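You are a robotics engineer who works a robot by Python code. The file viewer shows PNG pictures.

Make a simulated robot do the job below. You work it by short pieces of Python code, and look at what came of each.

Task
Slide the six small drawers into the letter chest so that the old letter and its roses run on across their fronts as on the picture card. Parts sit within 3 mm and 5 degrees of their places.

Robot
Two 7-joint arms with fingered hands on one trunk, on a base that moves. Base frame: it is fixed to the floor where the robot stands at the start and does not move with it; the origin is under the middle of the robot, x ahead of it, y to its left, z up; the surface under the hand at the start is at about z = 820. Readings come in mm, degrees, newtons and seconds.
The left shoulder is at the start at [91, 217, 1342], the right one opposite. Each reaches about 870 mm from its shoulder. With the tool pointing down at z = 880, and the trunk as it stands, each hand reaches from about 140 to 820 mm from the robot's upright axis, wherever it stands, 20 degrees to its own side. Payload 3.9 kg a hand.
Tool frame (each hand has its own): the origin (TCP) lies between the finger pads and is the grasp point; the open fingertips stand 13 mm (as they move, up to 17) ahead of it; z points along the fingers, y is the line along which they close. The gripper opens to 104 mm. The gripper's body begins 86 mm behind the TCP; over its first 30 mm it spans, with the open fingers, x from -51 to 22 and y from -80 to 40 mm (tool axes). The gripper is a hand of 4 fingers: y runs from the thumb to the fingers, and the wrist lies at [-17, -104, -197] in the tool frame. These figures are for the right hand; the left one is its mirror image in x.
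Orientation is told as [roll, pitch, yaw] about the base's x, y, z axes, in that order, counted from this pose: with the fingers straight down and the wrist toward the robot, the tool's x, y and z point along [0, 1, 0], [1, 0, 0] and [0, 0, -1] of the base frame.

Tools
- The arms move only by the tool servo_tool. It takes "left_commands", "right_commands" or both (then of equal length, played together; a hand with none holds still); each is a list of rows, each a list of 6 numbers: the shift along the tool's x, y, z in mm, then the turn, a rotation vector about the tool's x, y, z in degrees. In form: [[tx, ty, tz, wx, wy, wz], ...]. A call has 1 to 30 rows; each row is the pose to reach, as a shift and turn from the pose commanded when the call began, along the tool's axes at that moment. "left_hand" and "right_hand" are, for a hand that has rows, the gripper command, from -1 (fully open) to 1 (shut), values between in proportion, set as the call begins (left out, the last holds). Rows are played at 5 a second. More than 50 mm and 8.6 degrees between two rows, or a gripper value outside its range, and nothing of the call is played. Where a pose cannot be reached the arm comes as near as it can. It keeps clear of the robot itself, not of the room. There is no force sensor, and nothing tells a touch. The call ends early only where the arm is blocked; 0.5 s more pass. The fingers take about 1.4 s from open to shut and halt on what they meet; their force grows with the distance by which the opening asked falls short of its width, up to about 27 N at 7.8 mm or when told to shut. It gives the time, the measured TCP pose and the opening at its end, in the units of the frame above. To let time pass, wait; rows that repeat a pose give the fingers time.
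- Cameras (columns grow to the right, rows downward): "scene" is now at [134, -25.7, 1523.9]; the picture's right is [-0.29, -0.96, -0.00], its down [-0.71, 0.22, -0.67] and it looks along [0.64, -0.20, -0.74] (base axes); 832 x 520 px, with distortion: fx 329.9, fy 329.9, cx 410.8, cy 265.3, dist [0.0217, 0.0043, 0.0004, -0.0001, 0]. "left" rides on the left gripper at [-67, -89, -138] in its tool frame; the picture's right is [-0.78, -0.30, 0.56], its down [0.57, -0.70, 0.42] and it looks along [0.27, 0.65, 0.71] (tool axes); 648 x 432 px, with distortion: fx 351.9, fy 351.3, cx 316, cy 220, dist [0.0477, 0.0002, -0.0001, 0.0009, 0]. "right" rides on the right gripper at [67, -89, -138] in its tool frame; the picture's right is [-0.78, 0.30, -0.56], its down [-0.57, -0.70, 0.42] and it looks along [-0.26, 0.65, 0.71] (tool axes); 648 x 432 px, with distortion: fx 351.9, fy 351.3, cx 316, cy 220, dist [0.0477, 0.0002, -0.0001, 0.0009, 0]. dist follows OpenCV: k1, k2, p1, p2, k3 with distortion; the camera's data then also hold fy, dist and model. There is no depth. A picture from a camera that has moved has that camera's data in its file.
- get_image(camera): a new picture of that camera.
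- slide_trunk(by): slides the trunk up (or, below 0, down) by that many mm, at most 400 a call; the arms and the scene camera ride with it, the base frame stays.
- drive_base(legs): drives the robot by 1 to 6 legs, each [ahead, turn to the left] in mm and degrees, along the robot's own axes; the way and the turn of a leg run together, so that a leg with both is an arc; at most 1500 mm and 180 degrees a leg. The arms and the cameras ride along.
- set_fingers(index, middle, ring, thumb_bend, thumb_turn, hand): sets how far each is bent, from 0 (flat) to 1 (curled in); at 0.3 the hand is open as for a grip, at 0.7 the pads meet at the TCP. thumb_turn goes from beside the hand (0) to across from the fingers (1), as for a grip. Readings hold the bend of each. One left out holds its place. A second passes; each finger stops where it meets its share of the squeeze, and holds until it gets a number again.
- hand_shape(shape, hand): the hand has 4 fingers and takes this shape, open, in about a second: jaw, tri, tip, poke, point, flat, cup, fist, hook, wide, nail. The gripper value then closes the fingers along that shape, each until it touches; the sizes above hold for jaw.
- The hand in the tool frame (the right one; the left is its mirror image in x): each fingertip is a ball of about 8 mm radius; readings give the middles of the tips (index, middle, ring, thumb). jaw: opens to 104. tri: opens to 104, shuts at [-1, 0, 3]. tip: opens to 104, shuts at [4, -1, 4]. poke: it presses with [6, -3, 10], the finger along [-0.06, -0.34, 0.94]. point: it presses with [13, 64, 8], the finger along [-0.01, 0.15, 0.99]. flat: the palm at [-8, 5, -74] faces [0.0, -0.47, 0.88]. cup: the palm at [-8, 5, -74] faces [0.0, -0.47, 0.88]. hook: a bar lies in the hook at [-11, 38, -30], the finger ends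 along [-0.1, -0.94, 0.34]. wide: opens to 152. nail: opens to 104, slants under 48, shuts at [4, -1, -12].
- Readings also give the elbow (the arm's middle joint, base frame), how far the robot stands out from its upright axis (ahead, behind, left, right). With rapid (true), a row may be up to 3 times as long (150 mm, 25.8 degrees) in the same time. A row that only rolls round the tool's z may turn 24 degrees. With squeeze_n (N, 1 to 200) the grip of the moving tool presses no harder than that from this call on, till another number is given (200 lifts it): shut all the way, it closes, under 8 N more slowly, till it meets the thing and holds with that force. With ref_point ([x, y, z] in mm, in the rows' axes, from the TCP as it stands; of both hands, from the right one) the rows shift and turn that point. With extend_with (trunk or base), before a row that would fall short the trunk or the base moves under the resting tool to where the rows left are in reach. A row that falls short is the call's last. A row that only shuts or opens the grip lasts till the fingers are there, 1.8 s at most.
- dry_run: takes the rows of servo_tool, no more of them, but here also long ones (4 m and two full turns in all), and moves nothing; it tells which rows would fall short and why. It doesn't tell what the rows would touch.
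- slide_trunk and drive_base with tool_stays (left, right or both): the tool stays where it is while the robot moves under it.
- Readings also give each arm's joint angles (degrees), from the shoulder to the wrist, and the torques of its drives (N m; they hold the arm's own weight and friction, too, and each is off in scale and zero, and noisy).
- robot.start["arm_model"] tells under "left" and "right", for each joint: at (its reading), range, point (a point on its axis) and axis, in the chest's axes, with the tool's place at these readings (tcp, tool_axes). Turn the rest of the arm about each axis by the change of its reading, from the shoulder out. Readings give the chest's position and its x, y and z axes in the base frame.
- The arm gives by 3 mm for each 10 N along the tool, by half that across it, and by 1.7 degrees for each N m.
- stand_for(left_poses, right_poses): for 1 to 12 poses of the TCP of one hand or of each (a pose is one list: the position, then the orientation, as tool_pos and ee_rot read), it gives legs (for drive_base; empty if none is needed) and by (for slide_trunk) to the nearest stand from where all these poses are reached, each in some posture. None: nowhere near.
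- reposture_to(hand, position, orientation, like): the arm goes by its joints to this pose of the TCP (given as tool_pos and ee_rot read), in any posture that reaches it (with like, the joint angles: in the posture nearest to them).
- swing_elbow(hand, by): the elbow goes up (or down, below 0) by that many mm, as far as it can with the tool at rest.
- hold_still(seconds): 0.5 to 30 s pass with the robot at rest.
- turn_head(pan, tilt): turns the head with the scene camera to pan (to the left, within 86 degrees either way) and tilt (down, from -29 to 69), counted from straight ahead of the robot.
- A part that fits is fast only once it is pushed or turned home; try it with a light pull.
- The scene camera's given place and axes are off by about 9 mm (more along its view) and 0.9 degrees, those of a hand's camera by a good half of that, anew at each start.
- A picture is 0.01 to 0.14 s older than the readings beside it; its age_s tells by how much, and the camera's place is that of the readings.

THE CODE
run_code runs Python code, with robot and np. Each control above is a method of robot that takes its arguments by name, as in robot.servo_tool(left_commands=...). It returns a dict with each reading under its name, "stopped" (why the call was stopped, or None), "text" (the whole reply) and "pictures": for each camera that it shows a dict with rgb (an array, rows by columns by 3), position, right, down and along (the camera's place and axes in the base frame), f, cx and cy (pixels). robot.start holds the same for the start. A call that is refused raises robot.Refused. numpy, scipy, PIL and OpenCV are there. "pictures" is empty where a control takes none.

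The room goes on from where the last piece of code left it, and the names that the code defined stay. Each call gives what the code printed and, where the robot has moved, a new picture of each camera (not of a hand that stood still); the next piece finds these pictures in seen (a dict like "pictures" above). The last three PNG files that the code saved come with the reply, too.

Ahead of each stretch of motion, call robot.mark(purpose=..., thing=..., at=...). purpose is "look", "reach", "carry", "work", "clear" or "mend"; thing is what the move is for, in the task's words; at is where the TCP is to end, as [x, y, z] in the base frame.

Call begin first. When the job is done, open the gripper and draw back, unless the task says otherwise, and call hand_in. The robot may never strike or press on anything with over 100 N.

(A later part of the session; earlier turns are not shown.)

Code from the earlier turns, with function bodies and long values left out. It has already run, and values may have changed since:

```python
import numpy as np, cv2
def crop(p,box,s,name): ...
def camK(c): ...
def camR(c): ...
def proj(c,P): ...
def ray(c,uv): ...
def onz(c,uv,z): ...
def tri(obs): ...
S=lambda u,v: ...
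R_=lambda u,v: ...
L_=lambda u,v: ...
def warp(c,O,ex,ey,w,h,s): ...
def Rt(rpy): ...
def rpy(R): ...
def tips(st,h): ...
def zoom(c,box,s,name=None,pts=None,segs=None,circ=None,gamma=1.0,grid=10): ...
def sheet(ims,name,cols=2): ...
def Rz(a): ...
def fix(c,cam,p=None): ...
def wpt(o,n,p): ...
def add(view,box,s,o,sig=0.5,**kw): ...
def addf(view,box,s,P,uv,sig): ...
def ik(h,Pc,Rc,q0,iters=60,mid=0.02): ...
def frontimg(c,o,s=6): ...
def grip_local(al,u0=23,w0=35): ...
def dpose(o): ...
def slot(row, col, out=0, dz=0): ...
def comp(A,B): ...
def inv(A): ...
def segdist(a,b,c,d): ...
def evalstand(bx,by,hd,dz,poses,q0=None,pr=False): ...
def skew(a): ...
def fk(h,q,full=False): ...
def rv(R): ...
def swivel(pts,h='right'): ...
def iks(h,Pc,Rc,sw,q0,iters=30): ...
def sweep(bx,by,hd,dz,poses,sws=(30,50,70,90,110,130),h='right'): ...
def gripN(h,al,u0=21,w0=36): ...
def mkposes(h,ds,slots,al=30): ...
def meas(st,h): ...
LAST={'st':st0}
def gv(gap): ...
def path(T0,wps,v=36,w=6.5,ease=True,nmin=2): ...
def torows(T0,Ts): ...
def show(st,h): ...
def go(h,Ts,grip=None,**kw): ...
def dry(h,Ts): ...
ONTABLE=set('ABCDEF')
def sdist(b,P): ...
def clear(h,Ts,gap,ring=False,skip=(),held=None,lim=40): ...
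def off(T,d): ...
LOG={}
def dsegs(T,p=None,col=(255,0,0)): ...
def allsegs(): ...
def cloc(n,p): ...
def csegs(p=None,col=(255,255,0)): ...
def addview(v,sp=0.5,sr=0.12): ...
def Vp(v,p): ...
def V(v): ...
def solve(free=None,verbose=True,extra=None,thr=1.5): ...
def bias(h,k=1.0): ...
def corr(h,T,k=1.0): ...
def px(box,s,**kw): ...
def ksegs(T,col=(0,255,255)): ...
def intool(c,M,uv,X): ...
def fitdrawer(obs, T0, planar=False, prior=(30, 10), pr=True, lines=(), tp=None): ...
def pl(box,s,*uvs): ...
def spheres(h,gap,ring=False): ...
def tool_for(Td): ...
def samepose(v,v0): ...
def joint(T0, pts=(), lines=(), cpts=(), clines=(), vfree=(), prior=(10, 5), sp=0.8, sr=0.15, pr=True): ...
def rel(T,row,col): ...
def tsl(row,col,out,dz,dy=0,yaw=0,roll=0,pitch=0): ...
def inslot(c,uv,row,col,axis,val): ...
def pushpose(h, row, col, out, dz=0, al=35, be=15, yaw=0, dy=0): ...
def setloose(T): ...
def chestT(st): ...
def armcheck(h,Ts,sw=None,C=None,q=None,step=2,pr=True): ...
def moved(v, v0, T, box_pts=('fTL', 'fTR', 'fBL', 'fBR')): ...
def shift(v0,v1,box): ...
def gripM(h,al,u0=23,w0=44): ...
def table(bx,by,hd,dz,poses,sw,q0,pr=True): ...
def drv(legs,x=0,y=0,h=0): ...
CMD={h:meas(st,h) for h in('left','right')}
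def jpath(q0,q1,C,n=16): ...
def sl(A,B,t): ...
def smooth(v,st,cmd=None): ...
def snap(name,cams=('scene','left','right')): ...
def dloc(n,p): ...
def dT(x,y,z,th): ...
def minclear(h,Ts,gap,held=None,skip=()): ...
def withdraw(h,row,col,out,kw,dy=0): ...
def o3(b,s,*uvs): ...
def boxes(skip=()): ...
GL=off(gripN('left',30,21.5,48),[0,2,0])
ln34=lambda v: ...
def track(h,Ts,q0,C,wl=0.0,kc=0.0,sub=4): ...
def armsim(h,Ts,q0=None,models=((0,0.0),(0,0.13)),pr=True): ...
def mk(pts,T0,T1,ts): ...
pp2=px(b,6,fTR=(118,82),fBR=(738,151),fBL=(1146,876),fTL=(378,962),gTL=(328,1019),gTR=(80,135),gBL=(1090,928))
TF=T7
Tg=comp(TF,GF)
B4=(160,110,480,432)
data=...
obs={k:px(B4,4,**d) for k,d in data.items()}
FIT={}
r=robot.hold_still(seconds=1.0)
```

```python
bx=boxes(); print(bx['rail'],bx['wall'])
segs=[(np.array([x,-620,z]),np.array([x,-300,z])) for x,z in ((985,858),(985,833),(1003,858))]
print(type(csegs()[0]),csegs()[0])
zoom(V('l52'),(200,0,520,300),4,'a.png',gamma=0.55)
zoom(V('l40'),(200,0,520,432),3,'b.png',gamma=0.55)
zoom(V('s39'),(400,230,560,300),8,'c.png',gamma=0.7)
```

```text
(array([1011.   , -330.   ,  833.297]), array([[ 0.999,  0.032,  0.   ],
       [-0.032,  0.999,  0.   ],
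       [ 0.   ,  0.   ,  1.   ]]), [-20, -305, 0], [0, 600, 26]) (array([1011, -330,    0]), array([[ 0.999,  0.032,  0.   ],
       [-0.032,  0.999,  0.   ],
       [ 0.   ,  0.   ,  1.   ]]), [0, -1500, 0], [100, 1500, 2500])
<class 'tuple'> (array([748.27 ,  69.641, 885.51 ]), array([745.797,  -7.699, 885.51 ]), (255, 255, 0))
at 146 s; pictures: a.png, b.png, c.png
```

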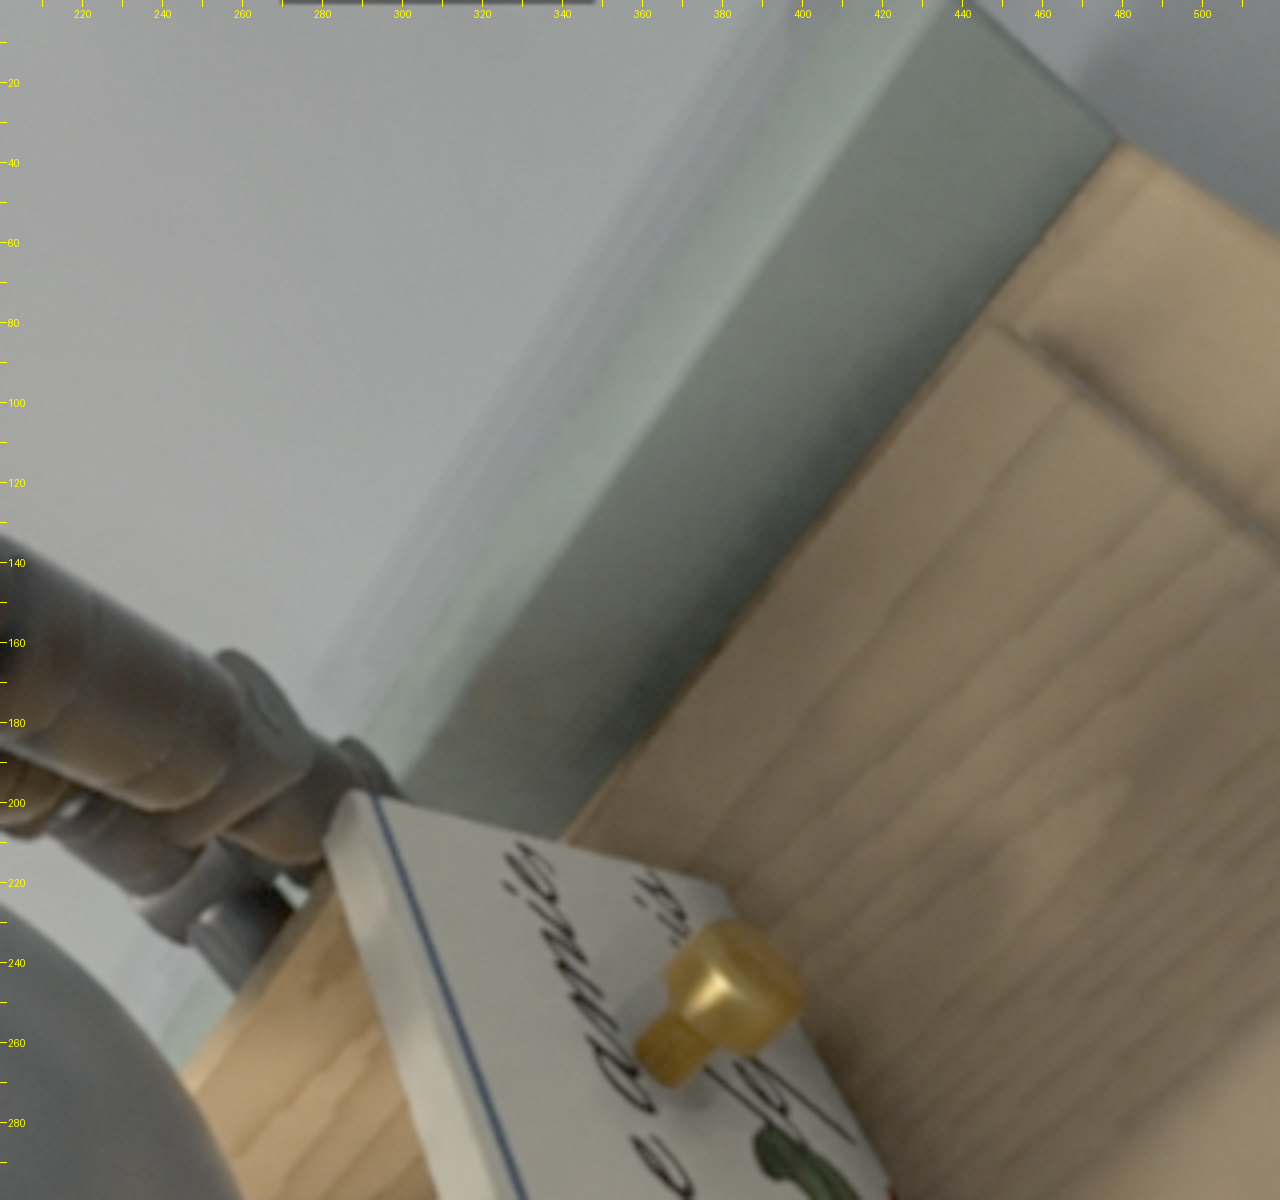

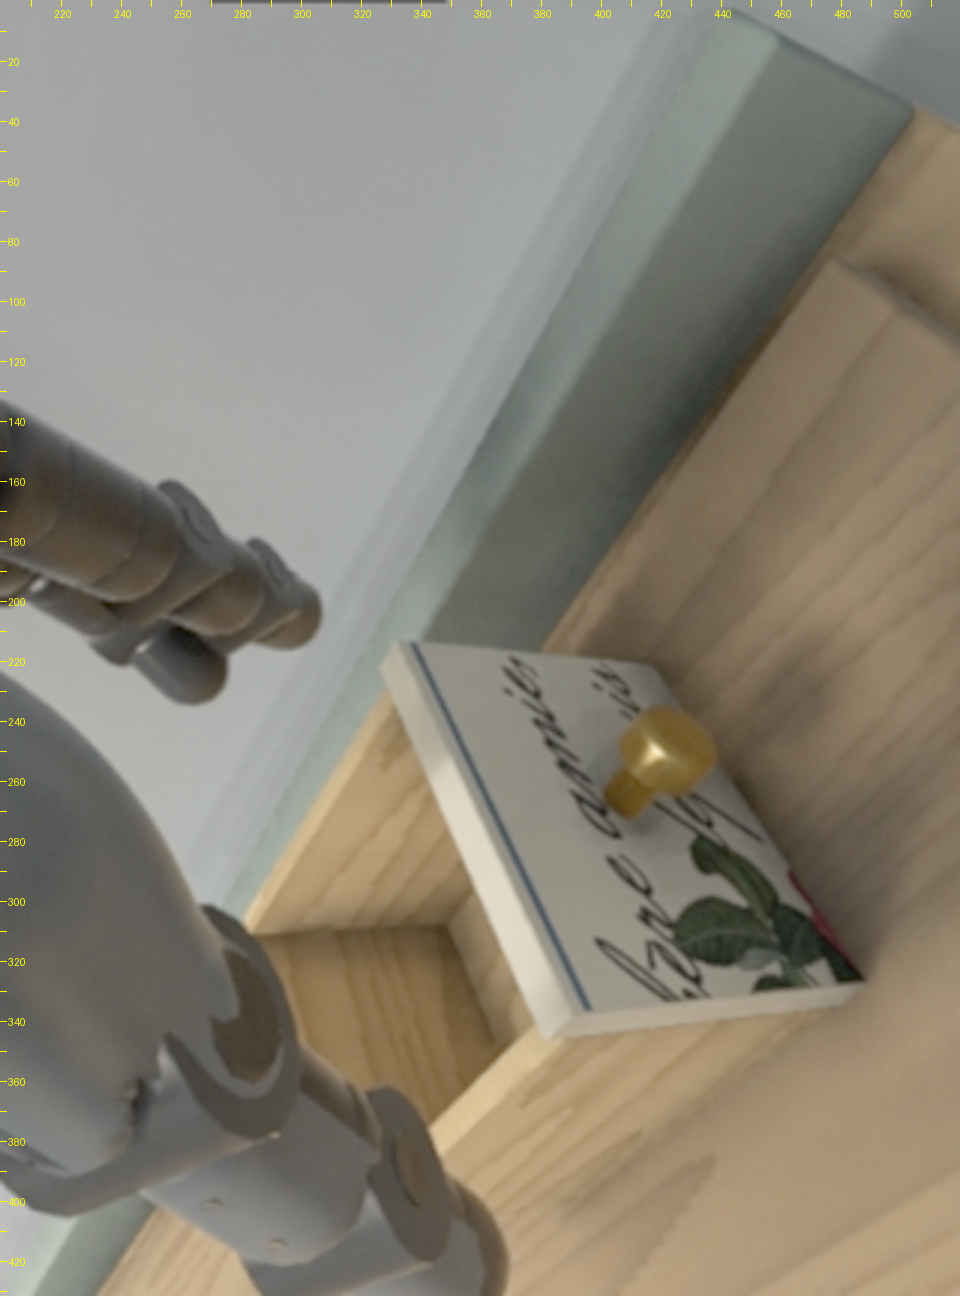

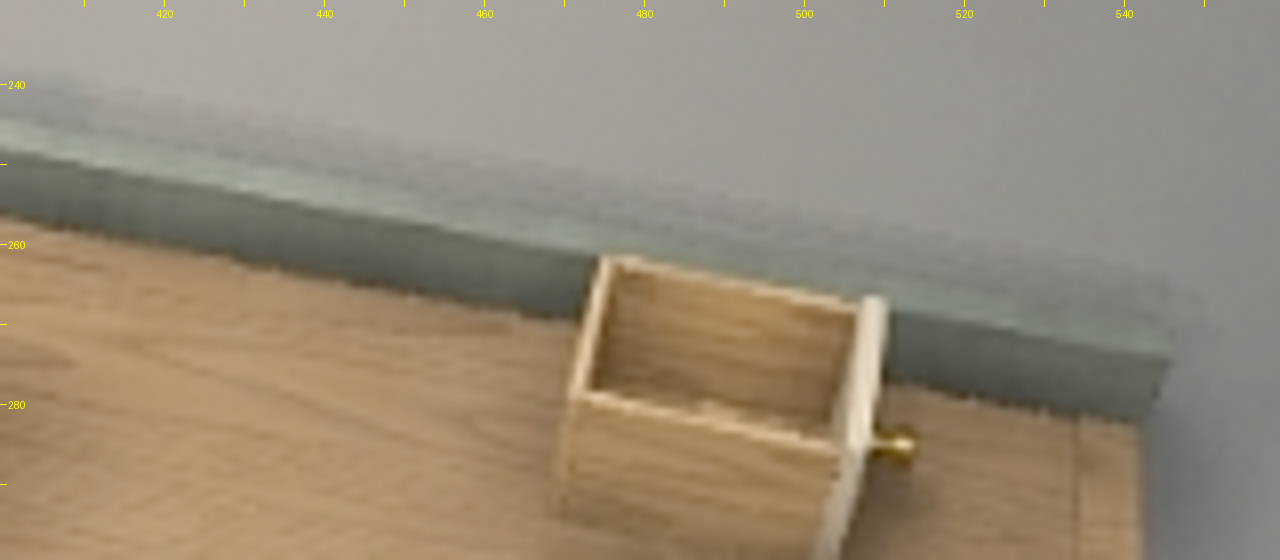

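```python
def tri2(obs):
    A=np.zeros((3,3));b=np.zeros(3)
    for v,uv in obs:
        c=V(v); d=ray(c,uv); 
        if isinstance(d,tuple): d=d[-1]
        d=np.array(d)/np.linalg.norm(d); Pm=np.eye(3)-np.outer(d,d); A+=Pm; b+=Pm@np.array(c['position'])
    X=np.linalg.solve(A,b)
    return X,[ (np.array(proj(V(v),X)).ravel()[:2]-np.array(uv)).round(1) for v,uv in obs]
print(tri2([('l40',(457.5,11.5)),('s39',(545.3,274))]))
print(tri2([('l40',(503.3,34.5)),('s39',(542.5,281.7)),('l52',(479,34.5))]))
print(tri2([('l40',(477,86)),('l52',(447,80)),('s39',(533.8,281.7))]))
print(tips(LAST['st'],'left'))
```

```text
(array([ 987.53 , -632.531,  853.418]), [array([0.8, 0.6]), array([ 0.1, -0.2])])
(array([ 983.096, -632.488,  822.065]), [array([-2. , -0.3]), array([0. , 0.5]), array([-1. , -0.4])])
(array([ 973.755, -606.501,  826.885]), [array([-1.9, -1.5]), array([0.7, 2.3]), array([0.2, 0.1])])
[[ 952.455 -511.505  878.233]
 [ 946.904 -492.348  888.292]
 [ 897.097 -496.573  955.485]
 [ 858.628 -500.935  885.331]]
at 146 s; pictures: none, as the robot has not moved
```

```python
r=robot.set_fingers(index=0.6,middle=0.6,thumb_bend=0.6,hand='left')
LAST['st']=r
print(r['time'],r['stopped'],r['left_finger_gap'],r['left_fingertips'],r['left_bend'],r['left_tool_pos'],r['left_ee_rot'],r['left_shape'])
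snap('53',('left',))
print(shift('l52','l53',(300,220,420,330)))
zoom(V('l53'),(160,110,480,432),4,'b.png',gamma=0.6,segs=dsegs(TF)+ksegs(TF))
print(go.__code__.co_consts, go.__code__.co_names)
```

```text
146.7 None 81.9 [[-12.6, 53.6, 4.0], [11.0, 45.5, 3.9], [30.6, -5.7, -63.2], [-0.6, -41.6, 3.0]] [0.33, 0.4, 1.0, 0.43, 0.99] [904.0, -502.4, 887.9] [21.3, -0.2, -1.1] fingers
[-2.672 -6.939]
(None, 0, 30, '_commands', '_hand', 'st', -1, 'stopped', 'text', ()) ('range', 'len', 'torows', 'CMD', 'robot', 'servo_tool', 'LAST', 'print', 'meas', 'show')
at 147 s; pictures: scene, b.png
```

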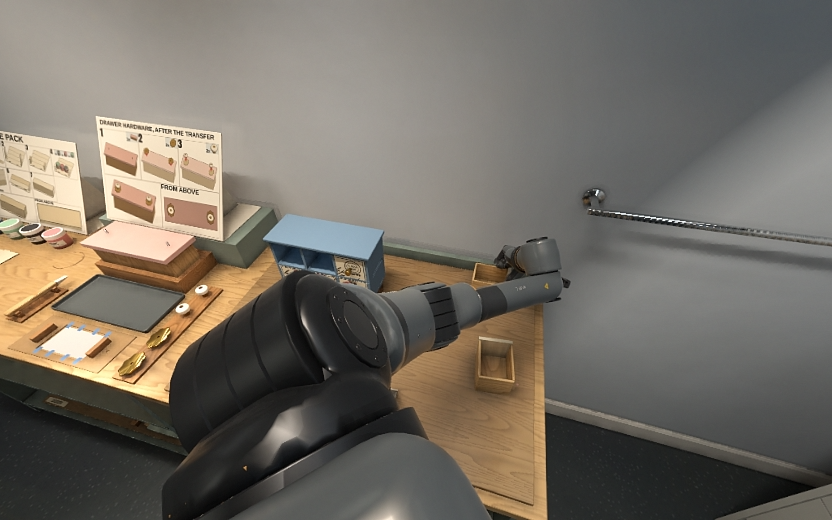

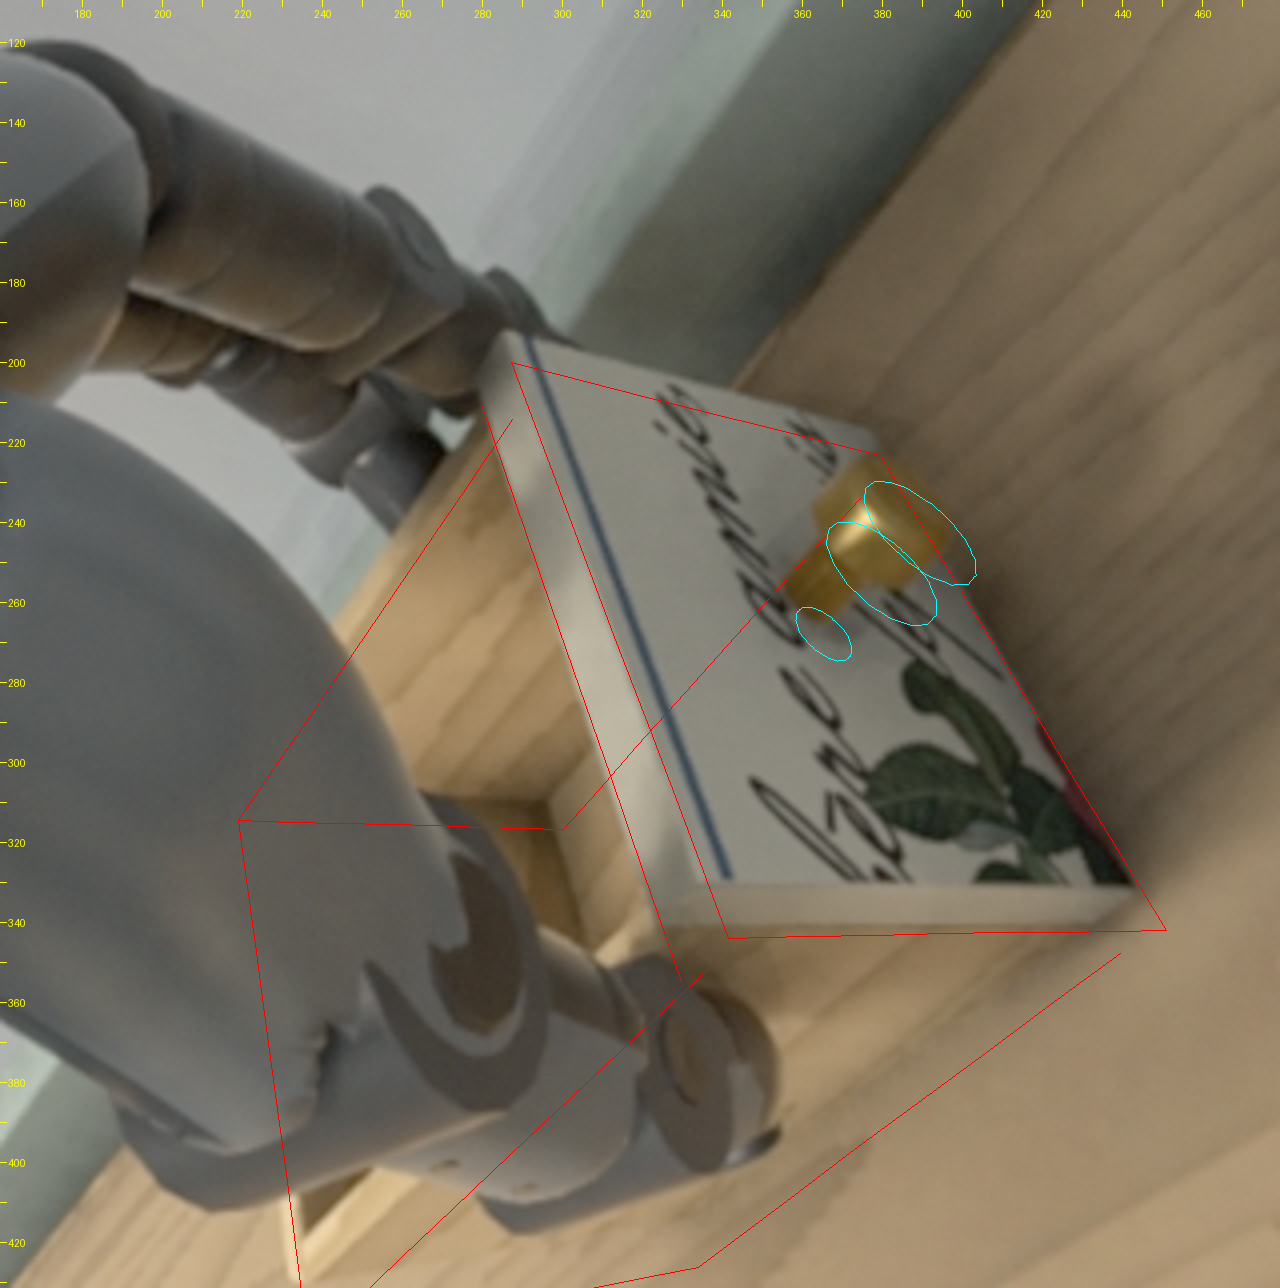

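```python
o53=px(B4,4,fTR=(508,327),fBR=(874,428),fBL=(1136,885),fTL=(706,882),gTR=(476,372),gTL=(664,928),gBL=(1092,922))
T9=fitdrawer([('l53',o53)],TF,planar=False)
M=meas(LAST['st'],'left'); print(comp(inv(T9),M)[0],rpy(comp(inv(T9),M)[1]))
T9p=fitdrawer([('l53',o53)],TF,planar=True)
HELD=comp(inv(M),T9p)
ONTABLE.discard('F')
c0=CMD['left']
def W_(lst): return [tool_for(dT(*p)) for p in lst]
preF=tsl(1,1,108,2.8,dy=0)
lift=(c0[0]+np.array([-2,0,24.]),c0[1])
opts={'around':[(885,-510,905,88),(830,-455,955,78),(722,-365,985,58),(618,-235,995,30),(603,-110,985,7),(618,-55,967,-1)],
'over':[(895,-520,920,88),(880,-470,1020,80),(830,-340,1075,60),(730,-190,1080,32),(630,-85,1060,8),(612,-52,1000,-1)],
'corner':[(892,-515,920,88),(860,-460,1010,80),(770,-340,1065,58),(660,-210,1060,30),(608,-100,1015,7),(615,-55,975,-1)]}
PP={}
for nm,l in opts.items():
    P=path(lift,W_(l)+[preF],v=36,w=6.5); PP[nm]=P
    m=minclear('left',P,73,HELD)
    print(nm,len(P),{k:round(float(x)) for k,x in m.items() if x<70}); armsim('left',P)
```

```text
fit [ 905.837 -527.128  832.722] [-0.    -0.012 87.691] sd [0.3   0.299 0.38  0.282 0.181 0.257] 
  res [-0.2  0.4 -0.8 -0.4  0.4  0.8  0.3  0.3  0.6 -0.2 -0.5 -0.6 -0.  -0.3]
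[24.646  2.832 55.173] [ 21.288  -0.199 -88.791]
fit [ 905.505 -527.54   833.297] [ 0.     0.    87.817] sd [0.133 0.154 0.221] 
  res [-0.7  0.1 -0.9 -0.6  0.8  0.8  0.1  0.4  0.1 -0.4 -0.7 -0.4  0.3 -0.2]
around 73 {'chest': -18, 'top': -4, 'card': 35, 'table': -75, 'rail': -40, 'wall': -99, 'Bknob': 0, 'Aknob': 1, 'Dknob': -3, 'Eknob': -6, 'bar': 19}
sw [33, 9, -69, 91, -26, -95, -64, 24, 75, -35, -134, -23, 17, -6, 9, 79, 9, 2, 29, 174, -110, 148, 67, 28, -101, -104, 125, -47, 162, 2, 141, -171, 169, -123, -59, -60, -59] 
 clear [108, 82, 274, 323, 333, 146, 277, 70, 172, 304, 330, 325, 123, 24, -15, 332, 121, 15, 314, 323, 325, 90, 103, 39, 262, 33, 323, 316, 323, 266, 258, 62, 111, 63, 123, 148, 144] -60 margin -10946 [-8794.  6645.  9503.  2097. -1832. -7085. -2155.]
code71:17: RuntimeWarning: overflow encountered in power
  q=q+np.degrees(Jp@e+(np.eye(7)-Jp@J)@(-kc*z**3))
code71:17: RuntimeWarning: invalid value encountered in matmul
  q=q+np.degrees(Jp@e+(np.eye(7)-Jp@J)@(-kc*z**3))
Traceback (most recent call last):
  File "code114", line 18, in <module>
    print(nm,len(P),{k:round(float(x)) for k,x in m.items() if x<70}); armsim('left',P)
                                                                       ~~~~~~^^^^^^^^^^
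  File "code72", line 10, in armsim
    if pr: print('sw',[round(swivel(p,h)) for q,p in o][::2],'\n clear',[round(c) for c in cl][::2],round(min(cl)),'margin',round(min(np.minimum(q-lo,hi-q).min() for q,p in o)),np.round(o[-1][0]))
                       ~~~~~^^^^^^^^^^^^^
ValueError: cannot convert float NaN to integer
at 147 s; pictures: none, as the robot has not moved
```

```python
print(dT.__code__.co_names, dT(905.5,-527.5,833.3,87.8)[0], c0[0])
def W_(lst): return [dT(*p) for p in lst]
for nm,l in opts.items():
    P=path(lift,W_(l)+[preF],v=36,w=6.5); PP[nm]=P
    m=minclear('left',P,73,HELD)
    print(nm,len(P),{k:round(float(x)) for k,x in m.items() if x<70}); armsim('left',P)
```

```text
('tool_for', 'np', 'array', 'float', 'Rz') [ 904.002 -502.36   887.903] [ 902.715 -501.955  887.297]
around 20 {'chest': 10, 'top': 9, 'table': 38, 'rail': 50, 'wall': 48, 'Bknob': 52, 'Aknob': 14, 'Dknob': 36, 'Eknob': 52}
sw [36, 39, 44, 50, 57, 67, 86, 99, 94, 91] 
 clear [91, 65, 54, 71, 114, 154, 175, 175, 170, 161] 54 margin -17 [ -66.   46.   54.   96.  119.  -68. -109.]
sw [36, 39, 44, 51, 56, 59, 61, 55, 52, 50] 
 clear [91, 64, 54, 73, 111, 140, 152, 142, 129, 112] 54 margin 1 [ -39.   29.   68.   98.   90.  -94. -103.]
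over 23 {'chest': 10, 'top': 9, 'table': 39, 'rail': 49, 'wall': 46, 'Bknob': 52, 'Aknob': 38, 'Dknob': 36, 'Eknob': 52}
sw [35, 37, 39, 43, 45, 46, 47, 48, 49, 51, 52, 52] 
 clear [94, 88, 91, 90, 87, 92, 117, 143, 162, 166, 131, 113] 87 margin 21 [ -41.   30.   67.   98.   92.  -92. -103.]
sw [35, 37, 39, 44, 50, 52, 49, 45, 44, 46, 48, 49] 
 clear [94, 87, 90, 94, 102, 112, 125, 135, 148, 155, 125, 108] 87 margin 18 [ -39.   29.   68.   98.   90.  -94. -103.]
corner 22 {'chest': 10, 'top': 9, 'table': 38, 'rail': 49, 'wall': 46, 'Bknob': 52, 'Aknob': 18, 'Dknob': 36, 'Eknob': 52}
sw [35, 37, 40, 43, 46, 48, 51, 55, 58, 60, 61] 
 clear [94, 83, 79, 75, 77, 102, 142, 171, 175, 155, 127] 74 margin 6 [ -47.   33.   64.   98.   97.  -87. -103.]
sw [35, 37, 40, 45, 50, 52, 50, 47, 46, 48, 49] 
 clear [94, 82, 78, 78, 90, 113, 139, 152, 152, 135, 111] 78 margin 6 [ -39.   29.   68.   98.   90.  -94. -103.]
at 147 s; pictures: none, as the robot has not moved
```

```python
robot.mark(purpose='carry',thing='leaf drawer to the upper middle opening',at=[float(x) for x in preF[0]])
P=[(c0[0]+np.array([-0.1*z,0,z]),c0[1]) for z in (4,13,24,30)]
r=go('left',P)
print(LAST['st']['left_bend'],LAST['st']['left_shape'])
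snap('54',('left',))
print(shift('l53','l54',(300,220,420,325)))
Tn=comp(meas(LAST['st'],'left'),HELD)
zoom(V('l54'),(160,110,480,432),4,'b.png',gamma=0.6,segs=dsegs(Tn)+ksegs(Tn))
```

```text
t=147.9 stopped=None pos=[ 900.2 -501.8  917.8] rpy=[21.2, 0.0, -1.0] err=[0.485 0.155 0.503] roterr=[ 0.2   -0.004  0.112] gap=81.7
  q=[29.6, 33.2, -17.9, 53.3, -2.5, -69.7, 51.6] elbow=[519.2, -348.3, 1156.9] chest=[90.3, -416.0, 1349.8] tips=[[-12.6, 53.6, 4.0], [11.0, 45.5, 3.9], [30.6, -5.7, -63.2], [-0.6, -41.6, 3.0]]
[0.33, 0.4, 1.0, 0.43, 0.99] fingers
[ 0.16  -0.017]
at 148 s; pictures: scene, left, b.png
```

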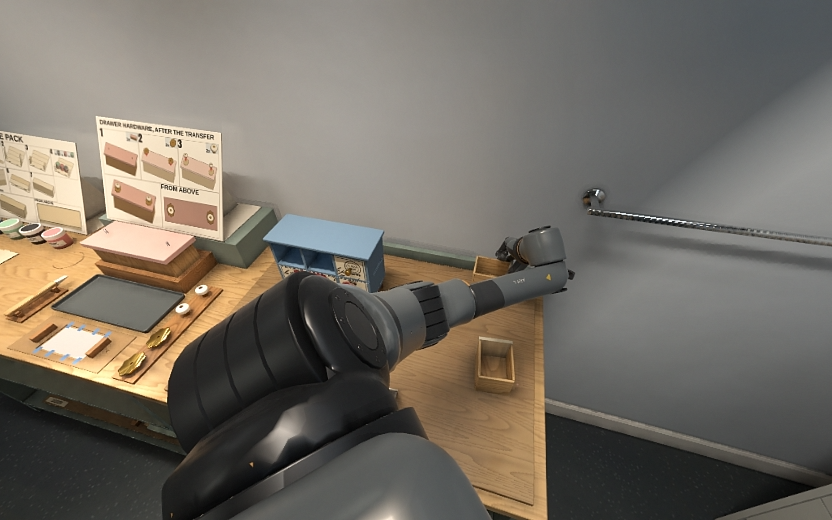

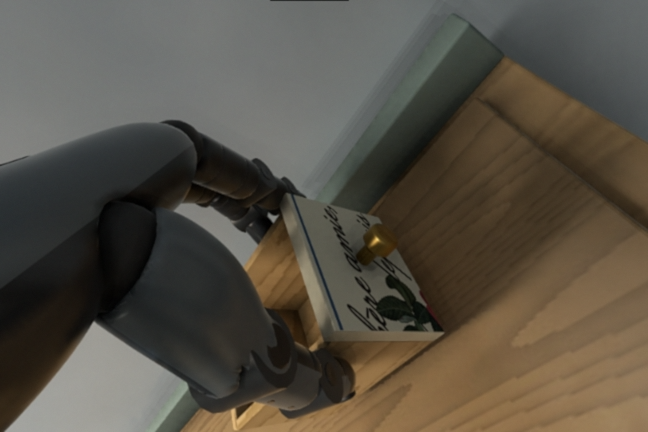

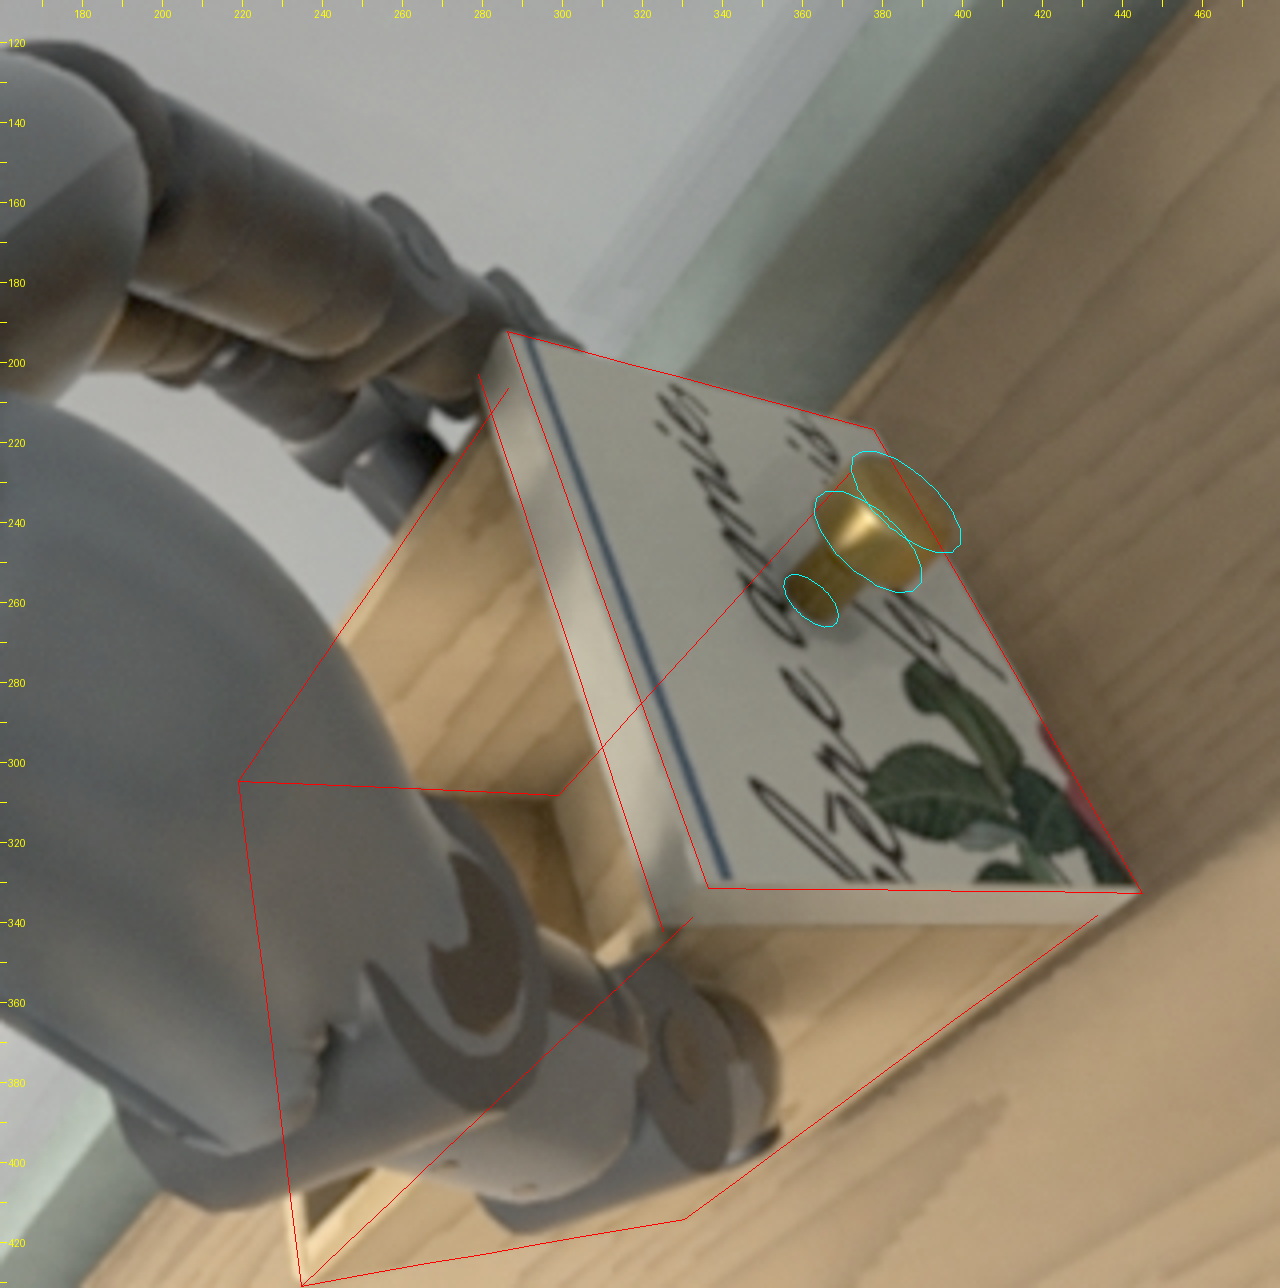

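```python
preF=tsl(1,1,110,2.8,dy=0)
l=[(893,-512,935,86),(875,-455,1030,78),(825,-335,1080,58),(725,-190,1085,32),(625,-85,1065,8),(610,-52,1005,-1)]
P=path(CMD['left'],W_(l)+[preF],v=36,w=6.5)
for T in P:
    m=minclear('left',[T],73,HELD); D=comp(T,HELD)
    print(D[0].round(0),round(rpy(D[1])[2]),{k:round(float(x)) for k,x in m.items() if x<60})
armsim('left',P); r=dry('left',P)
```

```text
[ 899. -526.  879.] 177 {'table': 45, 'rail': 51, 'wall': 47}
[ 896. -520.  908.] 177 {'wall': 50}
[ 892. -510.  942.] 175 {'wall': 54}
[ 887. -496.  974.] 173 {'wall': 59}
[ 882. -478. 1005.] 171 {}
[ 875. -454. 1031.] 168 {}
[ 864. -425. 1050.] 162 {}
[ 852. -394. 1065.] 157 {}
[ 838. -362. 1076.] 152 {}
[ 822. -328. 1080.] 147 {'chest': 58, 'top': 53}
[ 803. -296. 1082.] 141 {'chest': 43, 'top': 42}
[ 782. -264. 1084.] 136 {'chest': 43, 'top': 43}
[ 759. -234. 1084.] 130 {'chest': 44, 'top': 44}
[ 736. -204. 1085.] 125 {'chest': 45, 'top': 45}
[ 712. -175. 1085.] 119 {'chest': 44, 'top': 44}
[ 685. -148. 1082.] 113 {'chest': 42, 'top': 42}
[ 657. -122. 1077.] 108 {'chest': 37, 'top': 37}
[ 633.  -97. 1070.] 101 {'chest': 30, 'top': 29}
[ 619.  -73. 1053.] 95 {'chest': 27, 'top': 22, 'Aknob': 59}
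[ 611.  -56. 1022.] 91 {'chest': 33, 'top': 29, 'Aknob': 43}
[615. -50. 987.] 89 {'chest': 31, 'top': 27, 'Aknob': 38}
[629. -50. 969.] 88 {'chest': 18, 'top': 12, 'Bknob': 57, 'Aknob': 40, 'Dknob': 42, 'Eknob': 57}
[634. -49. 962.] 88 {'chest': 12, 'top': 10, 'Bknob': 52, 'Aknob': 43, 'Dknob': 36, 'Eknob': 52}
sw [35, 38, 40, 43, 45, 46, 46, 47, 48, 50, 51, 51] 
 clear [92, 85, 89, 89, 87, 94, 119, 144, 163, 166, 130, 111] 85 margin 20 [ -40.   29.   68.   98.   91.  -93. -103.]
sw [35, 37, 40, 45, 51, 52, 48, 45, 44, 46, 48, 49] 
 clear [92, 84, 88, 94, 105, 113, 126, 137, 151, 157, 125, 108] 84 margin 17 [ -39.   29.   69.   98.   90.  -94. -103.]
every row is in reach
left fingertips at the last pose, as now bent (base frame): [[649.0, -102.0, 1009.0], [671.0, -94.0, 1017.0], [665.0, -42.0, 1086.0], [661.0, -6.0, 1014.0]]
at 148 s; pictures: scene
```

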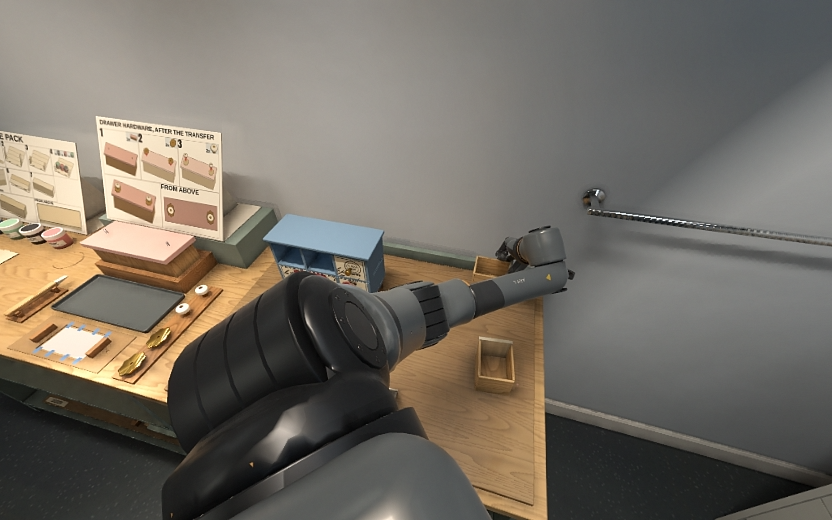

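```python
r=go('left',P)
snap('55',('left','scene'))
print(shift('l54','l55',(300,220,420,325)))
Tn=comp(meas(LAST['st'],'left'),HELD); rel(Tn,1,1)
zoom(V('l55'),(0,0,648,432),2,'a.png',gamma=0.6,segs=csegs()+dsegs(Tn))
zoom(V('s55'),(240,190,400,330),6,'b.png',segs=csegs()+dsegs(Tn))
```

```text
t=153.0 stopped=None pos=[ 659.2  -47.3 1018.1] rpy=[21.2, -0.3, -90.6] err=[-0.338  0.431  1.432] roterr=[-0.099  0.101  0.148] gap=82.1
  q=[-41.4, 29.4, 67.3, 98.6, 92.0, -92.1, -102.7] elbow=[279.1, -77.9, 1176.0] chest=[90.2, -415.1, 1351.5] tips=[[-12.6, 53.6, 4.0], [11.0, 45.5, 3.9], [30.6, -5.7, -63.2], [-0.6, -41.6, 3.0]]
[ 0.695 -0.046]
front [-110.439    0.257    4.279] rear [-12.611   0.51    4.112] rpy [-0.102  0.098  0.148]
at 153 s; pictures: scene, left, a.png, b.png
```

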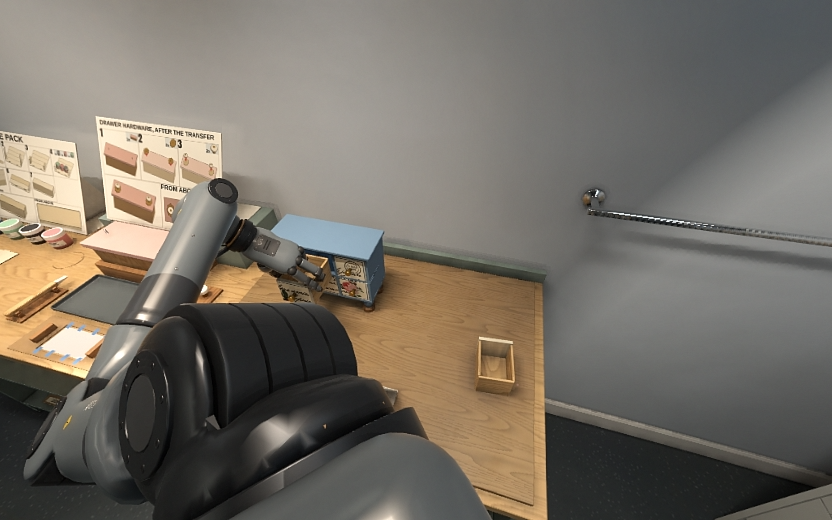

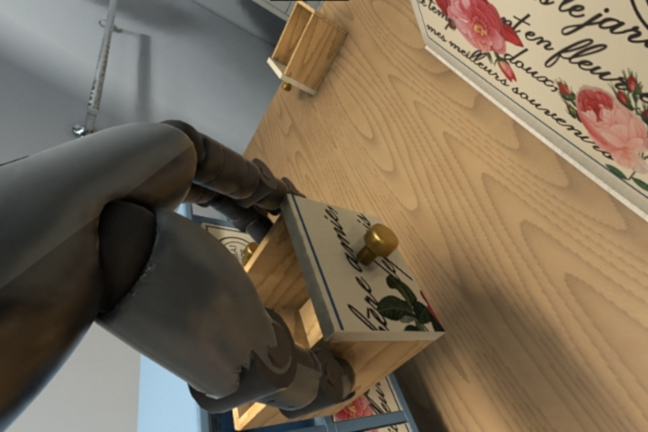

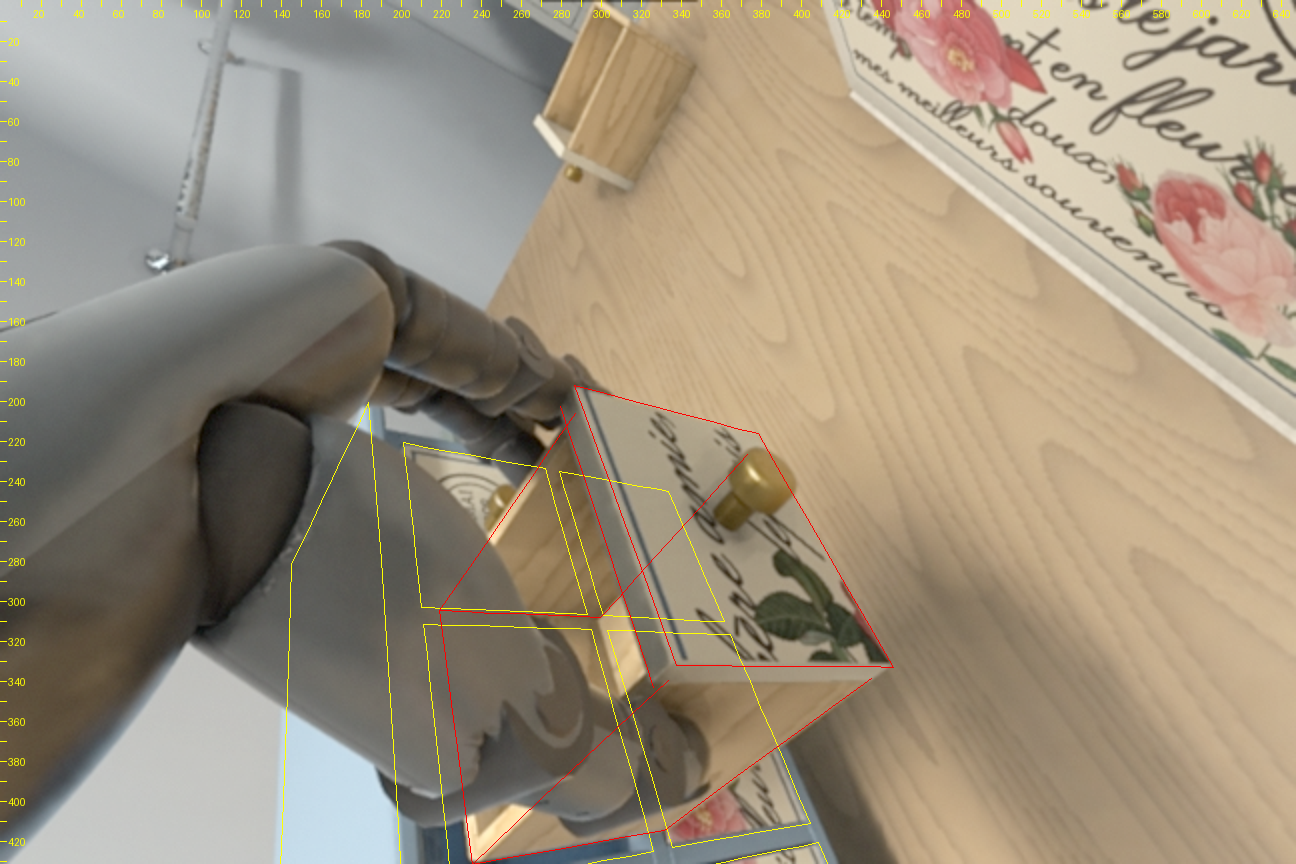

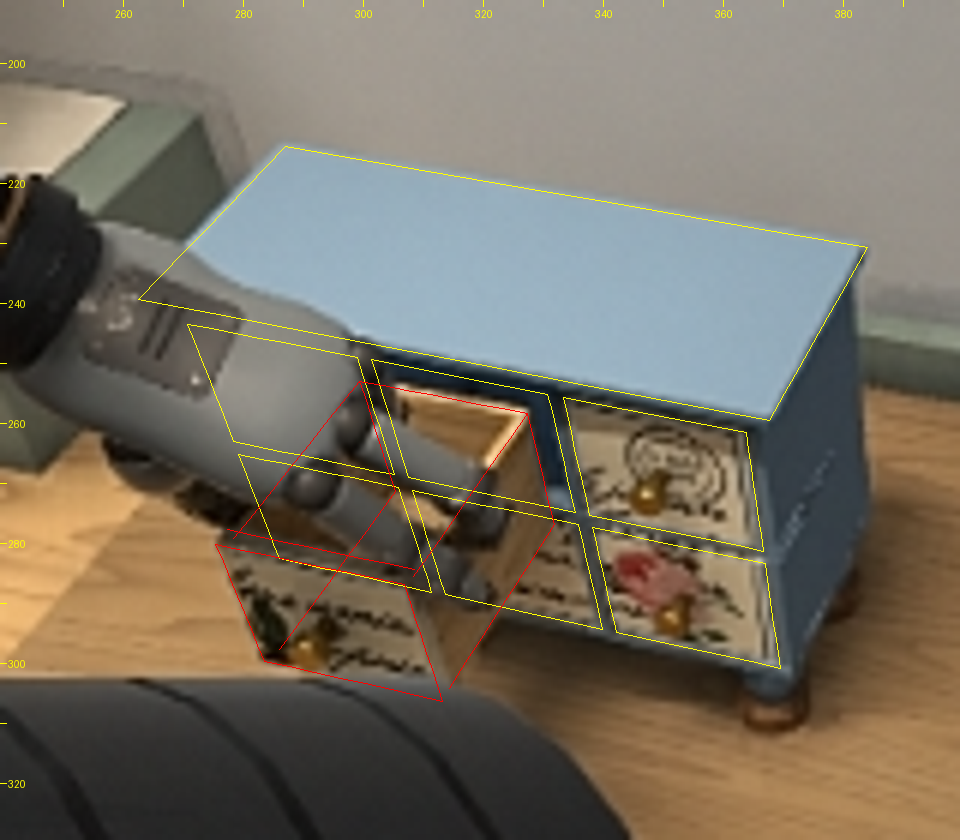

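```python
b1=(190,355,440,432)
zoom(V('l55'),b1,6,'a.png',gamma=0.6)
zoom(V('l55'),b1,6,'b.png',gamma=0.6,segs=csegs()+dsegs(Tn))
b3=(160,180,300,280)
zoom(V('l55'),b3,8,'c.png',gamma=0.6,segs=csegs()+dsegs(Tn))
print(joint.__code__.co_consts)
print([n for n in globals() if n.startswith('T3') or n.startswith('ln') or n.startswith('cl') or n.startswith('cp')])
```

```text
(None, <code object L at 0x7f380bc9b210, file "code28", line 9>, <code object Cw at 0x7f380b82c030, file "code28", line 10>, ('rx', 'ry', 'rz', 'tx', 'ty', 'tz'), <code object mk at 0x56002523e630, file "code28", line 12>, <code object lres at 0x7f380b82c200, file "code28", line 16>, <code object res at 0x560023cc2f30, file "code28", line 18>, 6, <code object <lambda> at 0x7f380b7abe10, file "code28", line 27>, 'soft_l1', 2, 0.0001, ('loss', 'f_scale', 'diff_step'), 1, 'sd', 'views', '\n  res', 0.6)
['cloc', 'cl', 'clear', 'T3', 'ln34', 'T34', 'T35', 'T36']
at 153 s; pictures: a.png, b.png, c.png
```

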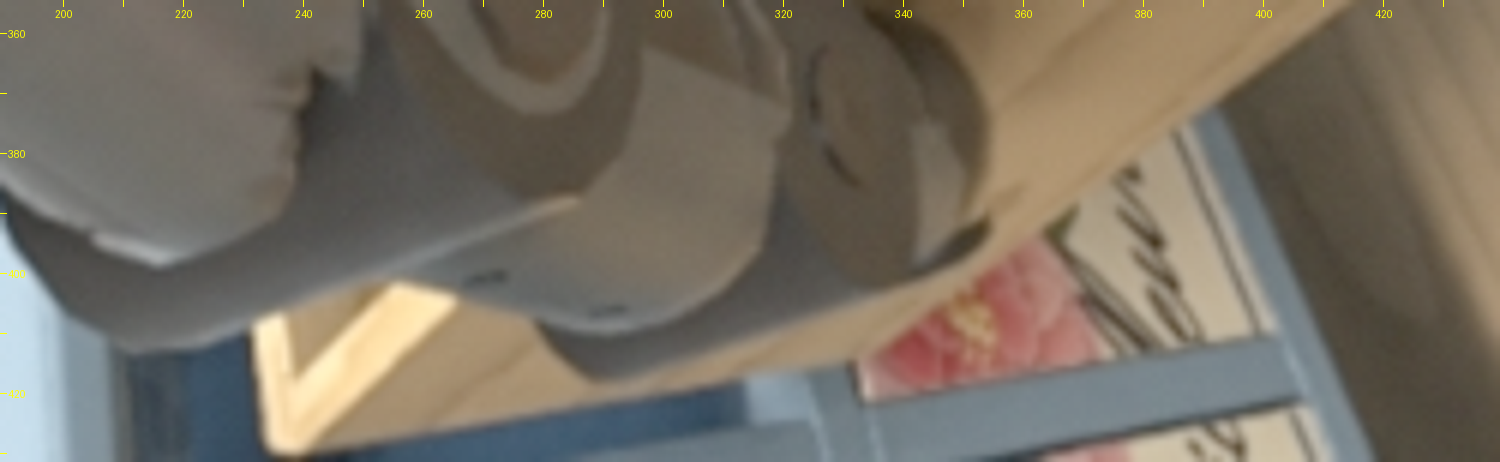

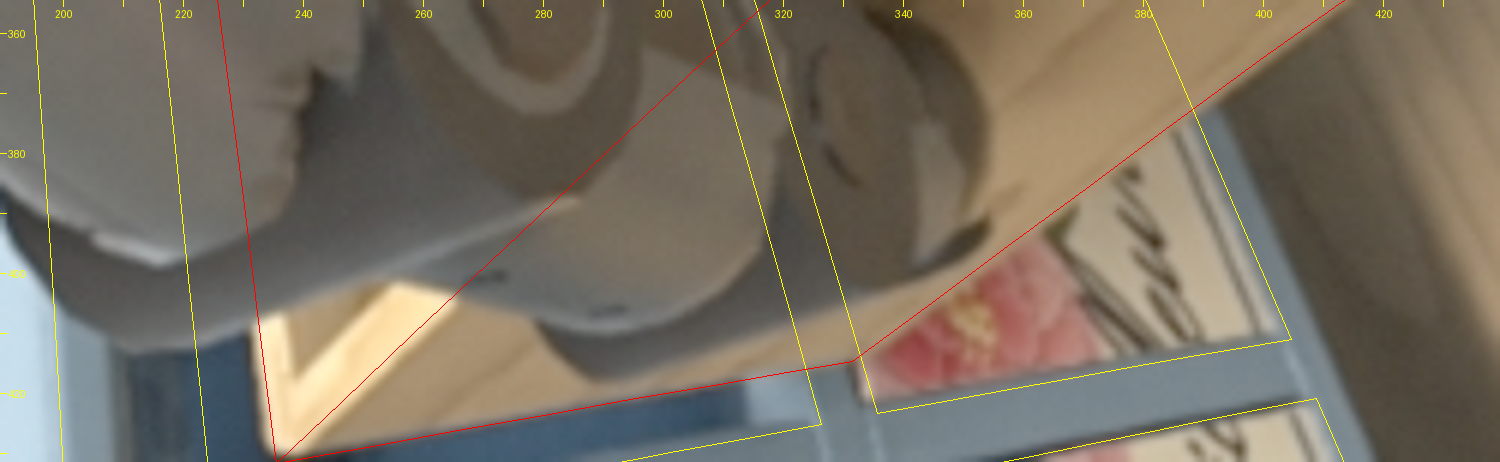

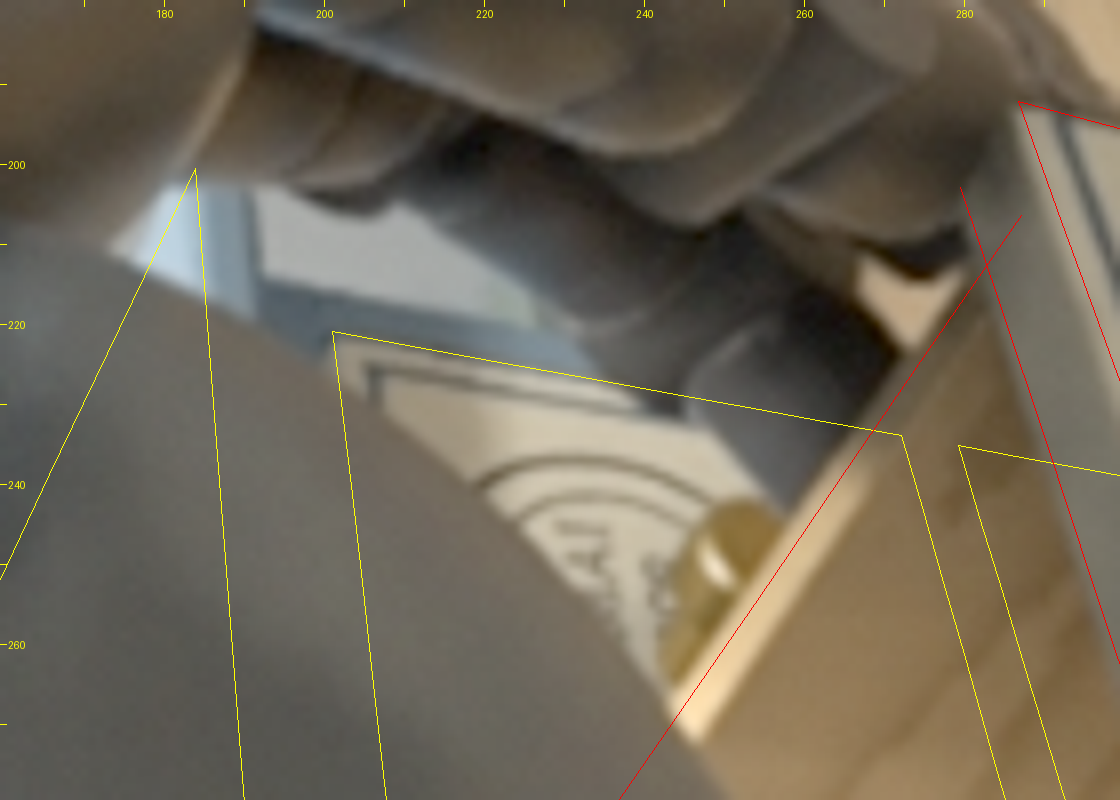

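```python
ins=[tsl(1,1,o,dz,dy=-0.3) for o,dz in((106,2.4),(100,2.3),(93,2.3),(84,2.2),(74,1.9),(64,1.6),(56,1.2),(51,.8),(48.5,.6))]
clear('left',ins[-1:],73)
robot.mark(purpose='carry',thing='leaf drawer into the upper middle opening',at=[float(x) for x in ins[-1][0]])
r=go('left',ins)
snap('56',('left','scene'))
print(shift('l55','l56',(300,220,420,325)))
Tn=comp(meas(LAST['st'],'left'),HELD); rel(Tn,1,1)
zoom(V('l56'),(0,0,648,432),2,'a.png',gamma=0.6,segs=csegs()+dsegs(Tn))
zoom(V('s56'),(240,190,400,330),6,'b.png',segs=csegs()+dsegs(Tn))
```

```text
clearance {'chest': (2.9, 'mid', 0), 'top': (3.2, 'mid', 0), 'Aknob': (26.4, 'idx', 0)}
t=155.3 stopped=None pos=[ 720.7  -50.  1013.6] rpy=[21.3, -0.4, -90.5] err=[-0.297 -0.005 -0.868] roterr=[-0.2    0.002  0.248] gap=82.0
  q=[-34.5, 39.1, 63.7, 86.2, 89.9, -90.5, -103.5] elbow=[338.4, -79.3, 1181.0] chest=[90.1, -415.2, 1351.5] tips=[[-12.6, 53.6, 4.0], [11.0, 45.5, 3.9], [30.6, -5.7, -63.2], [-0.6, -41.6, 3.0]]
[0.305 0.26 ]
front [-48.782  -0.613  -0.261] rear [49.046 -0.189 -0.255] rpy [-0.2   -0.004  0.248]
at 155 s; pictures: scene, left, a.png, b.png
```

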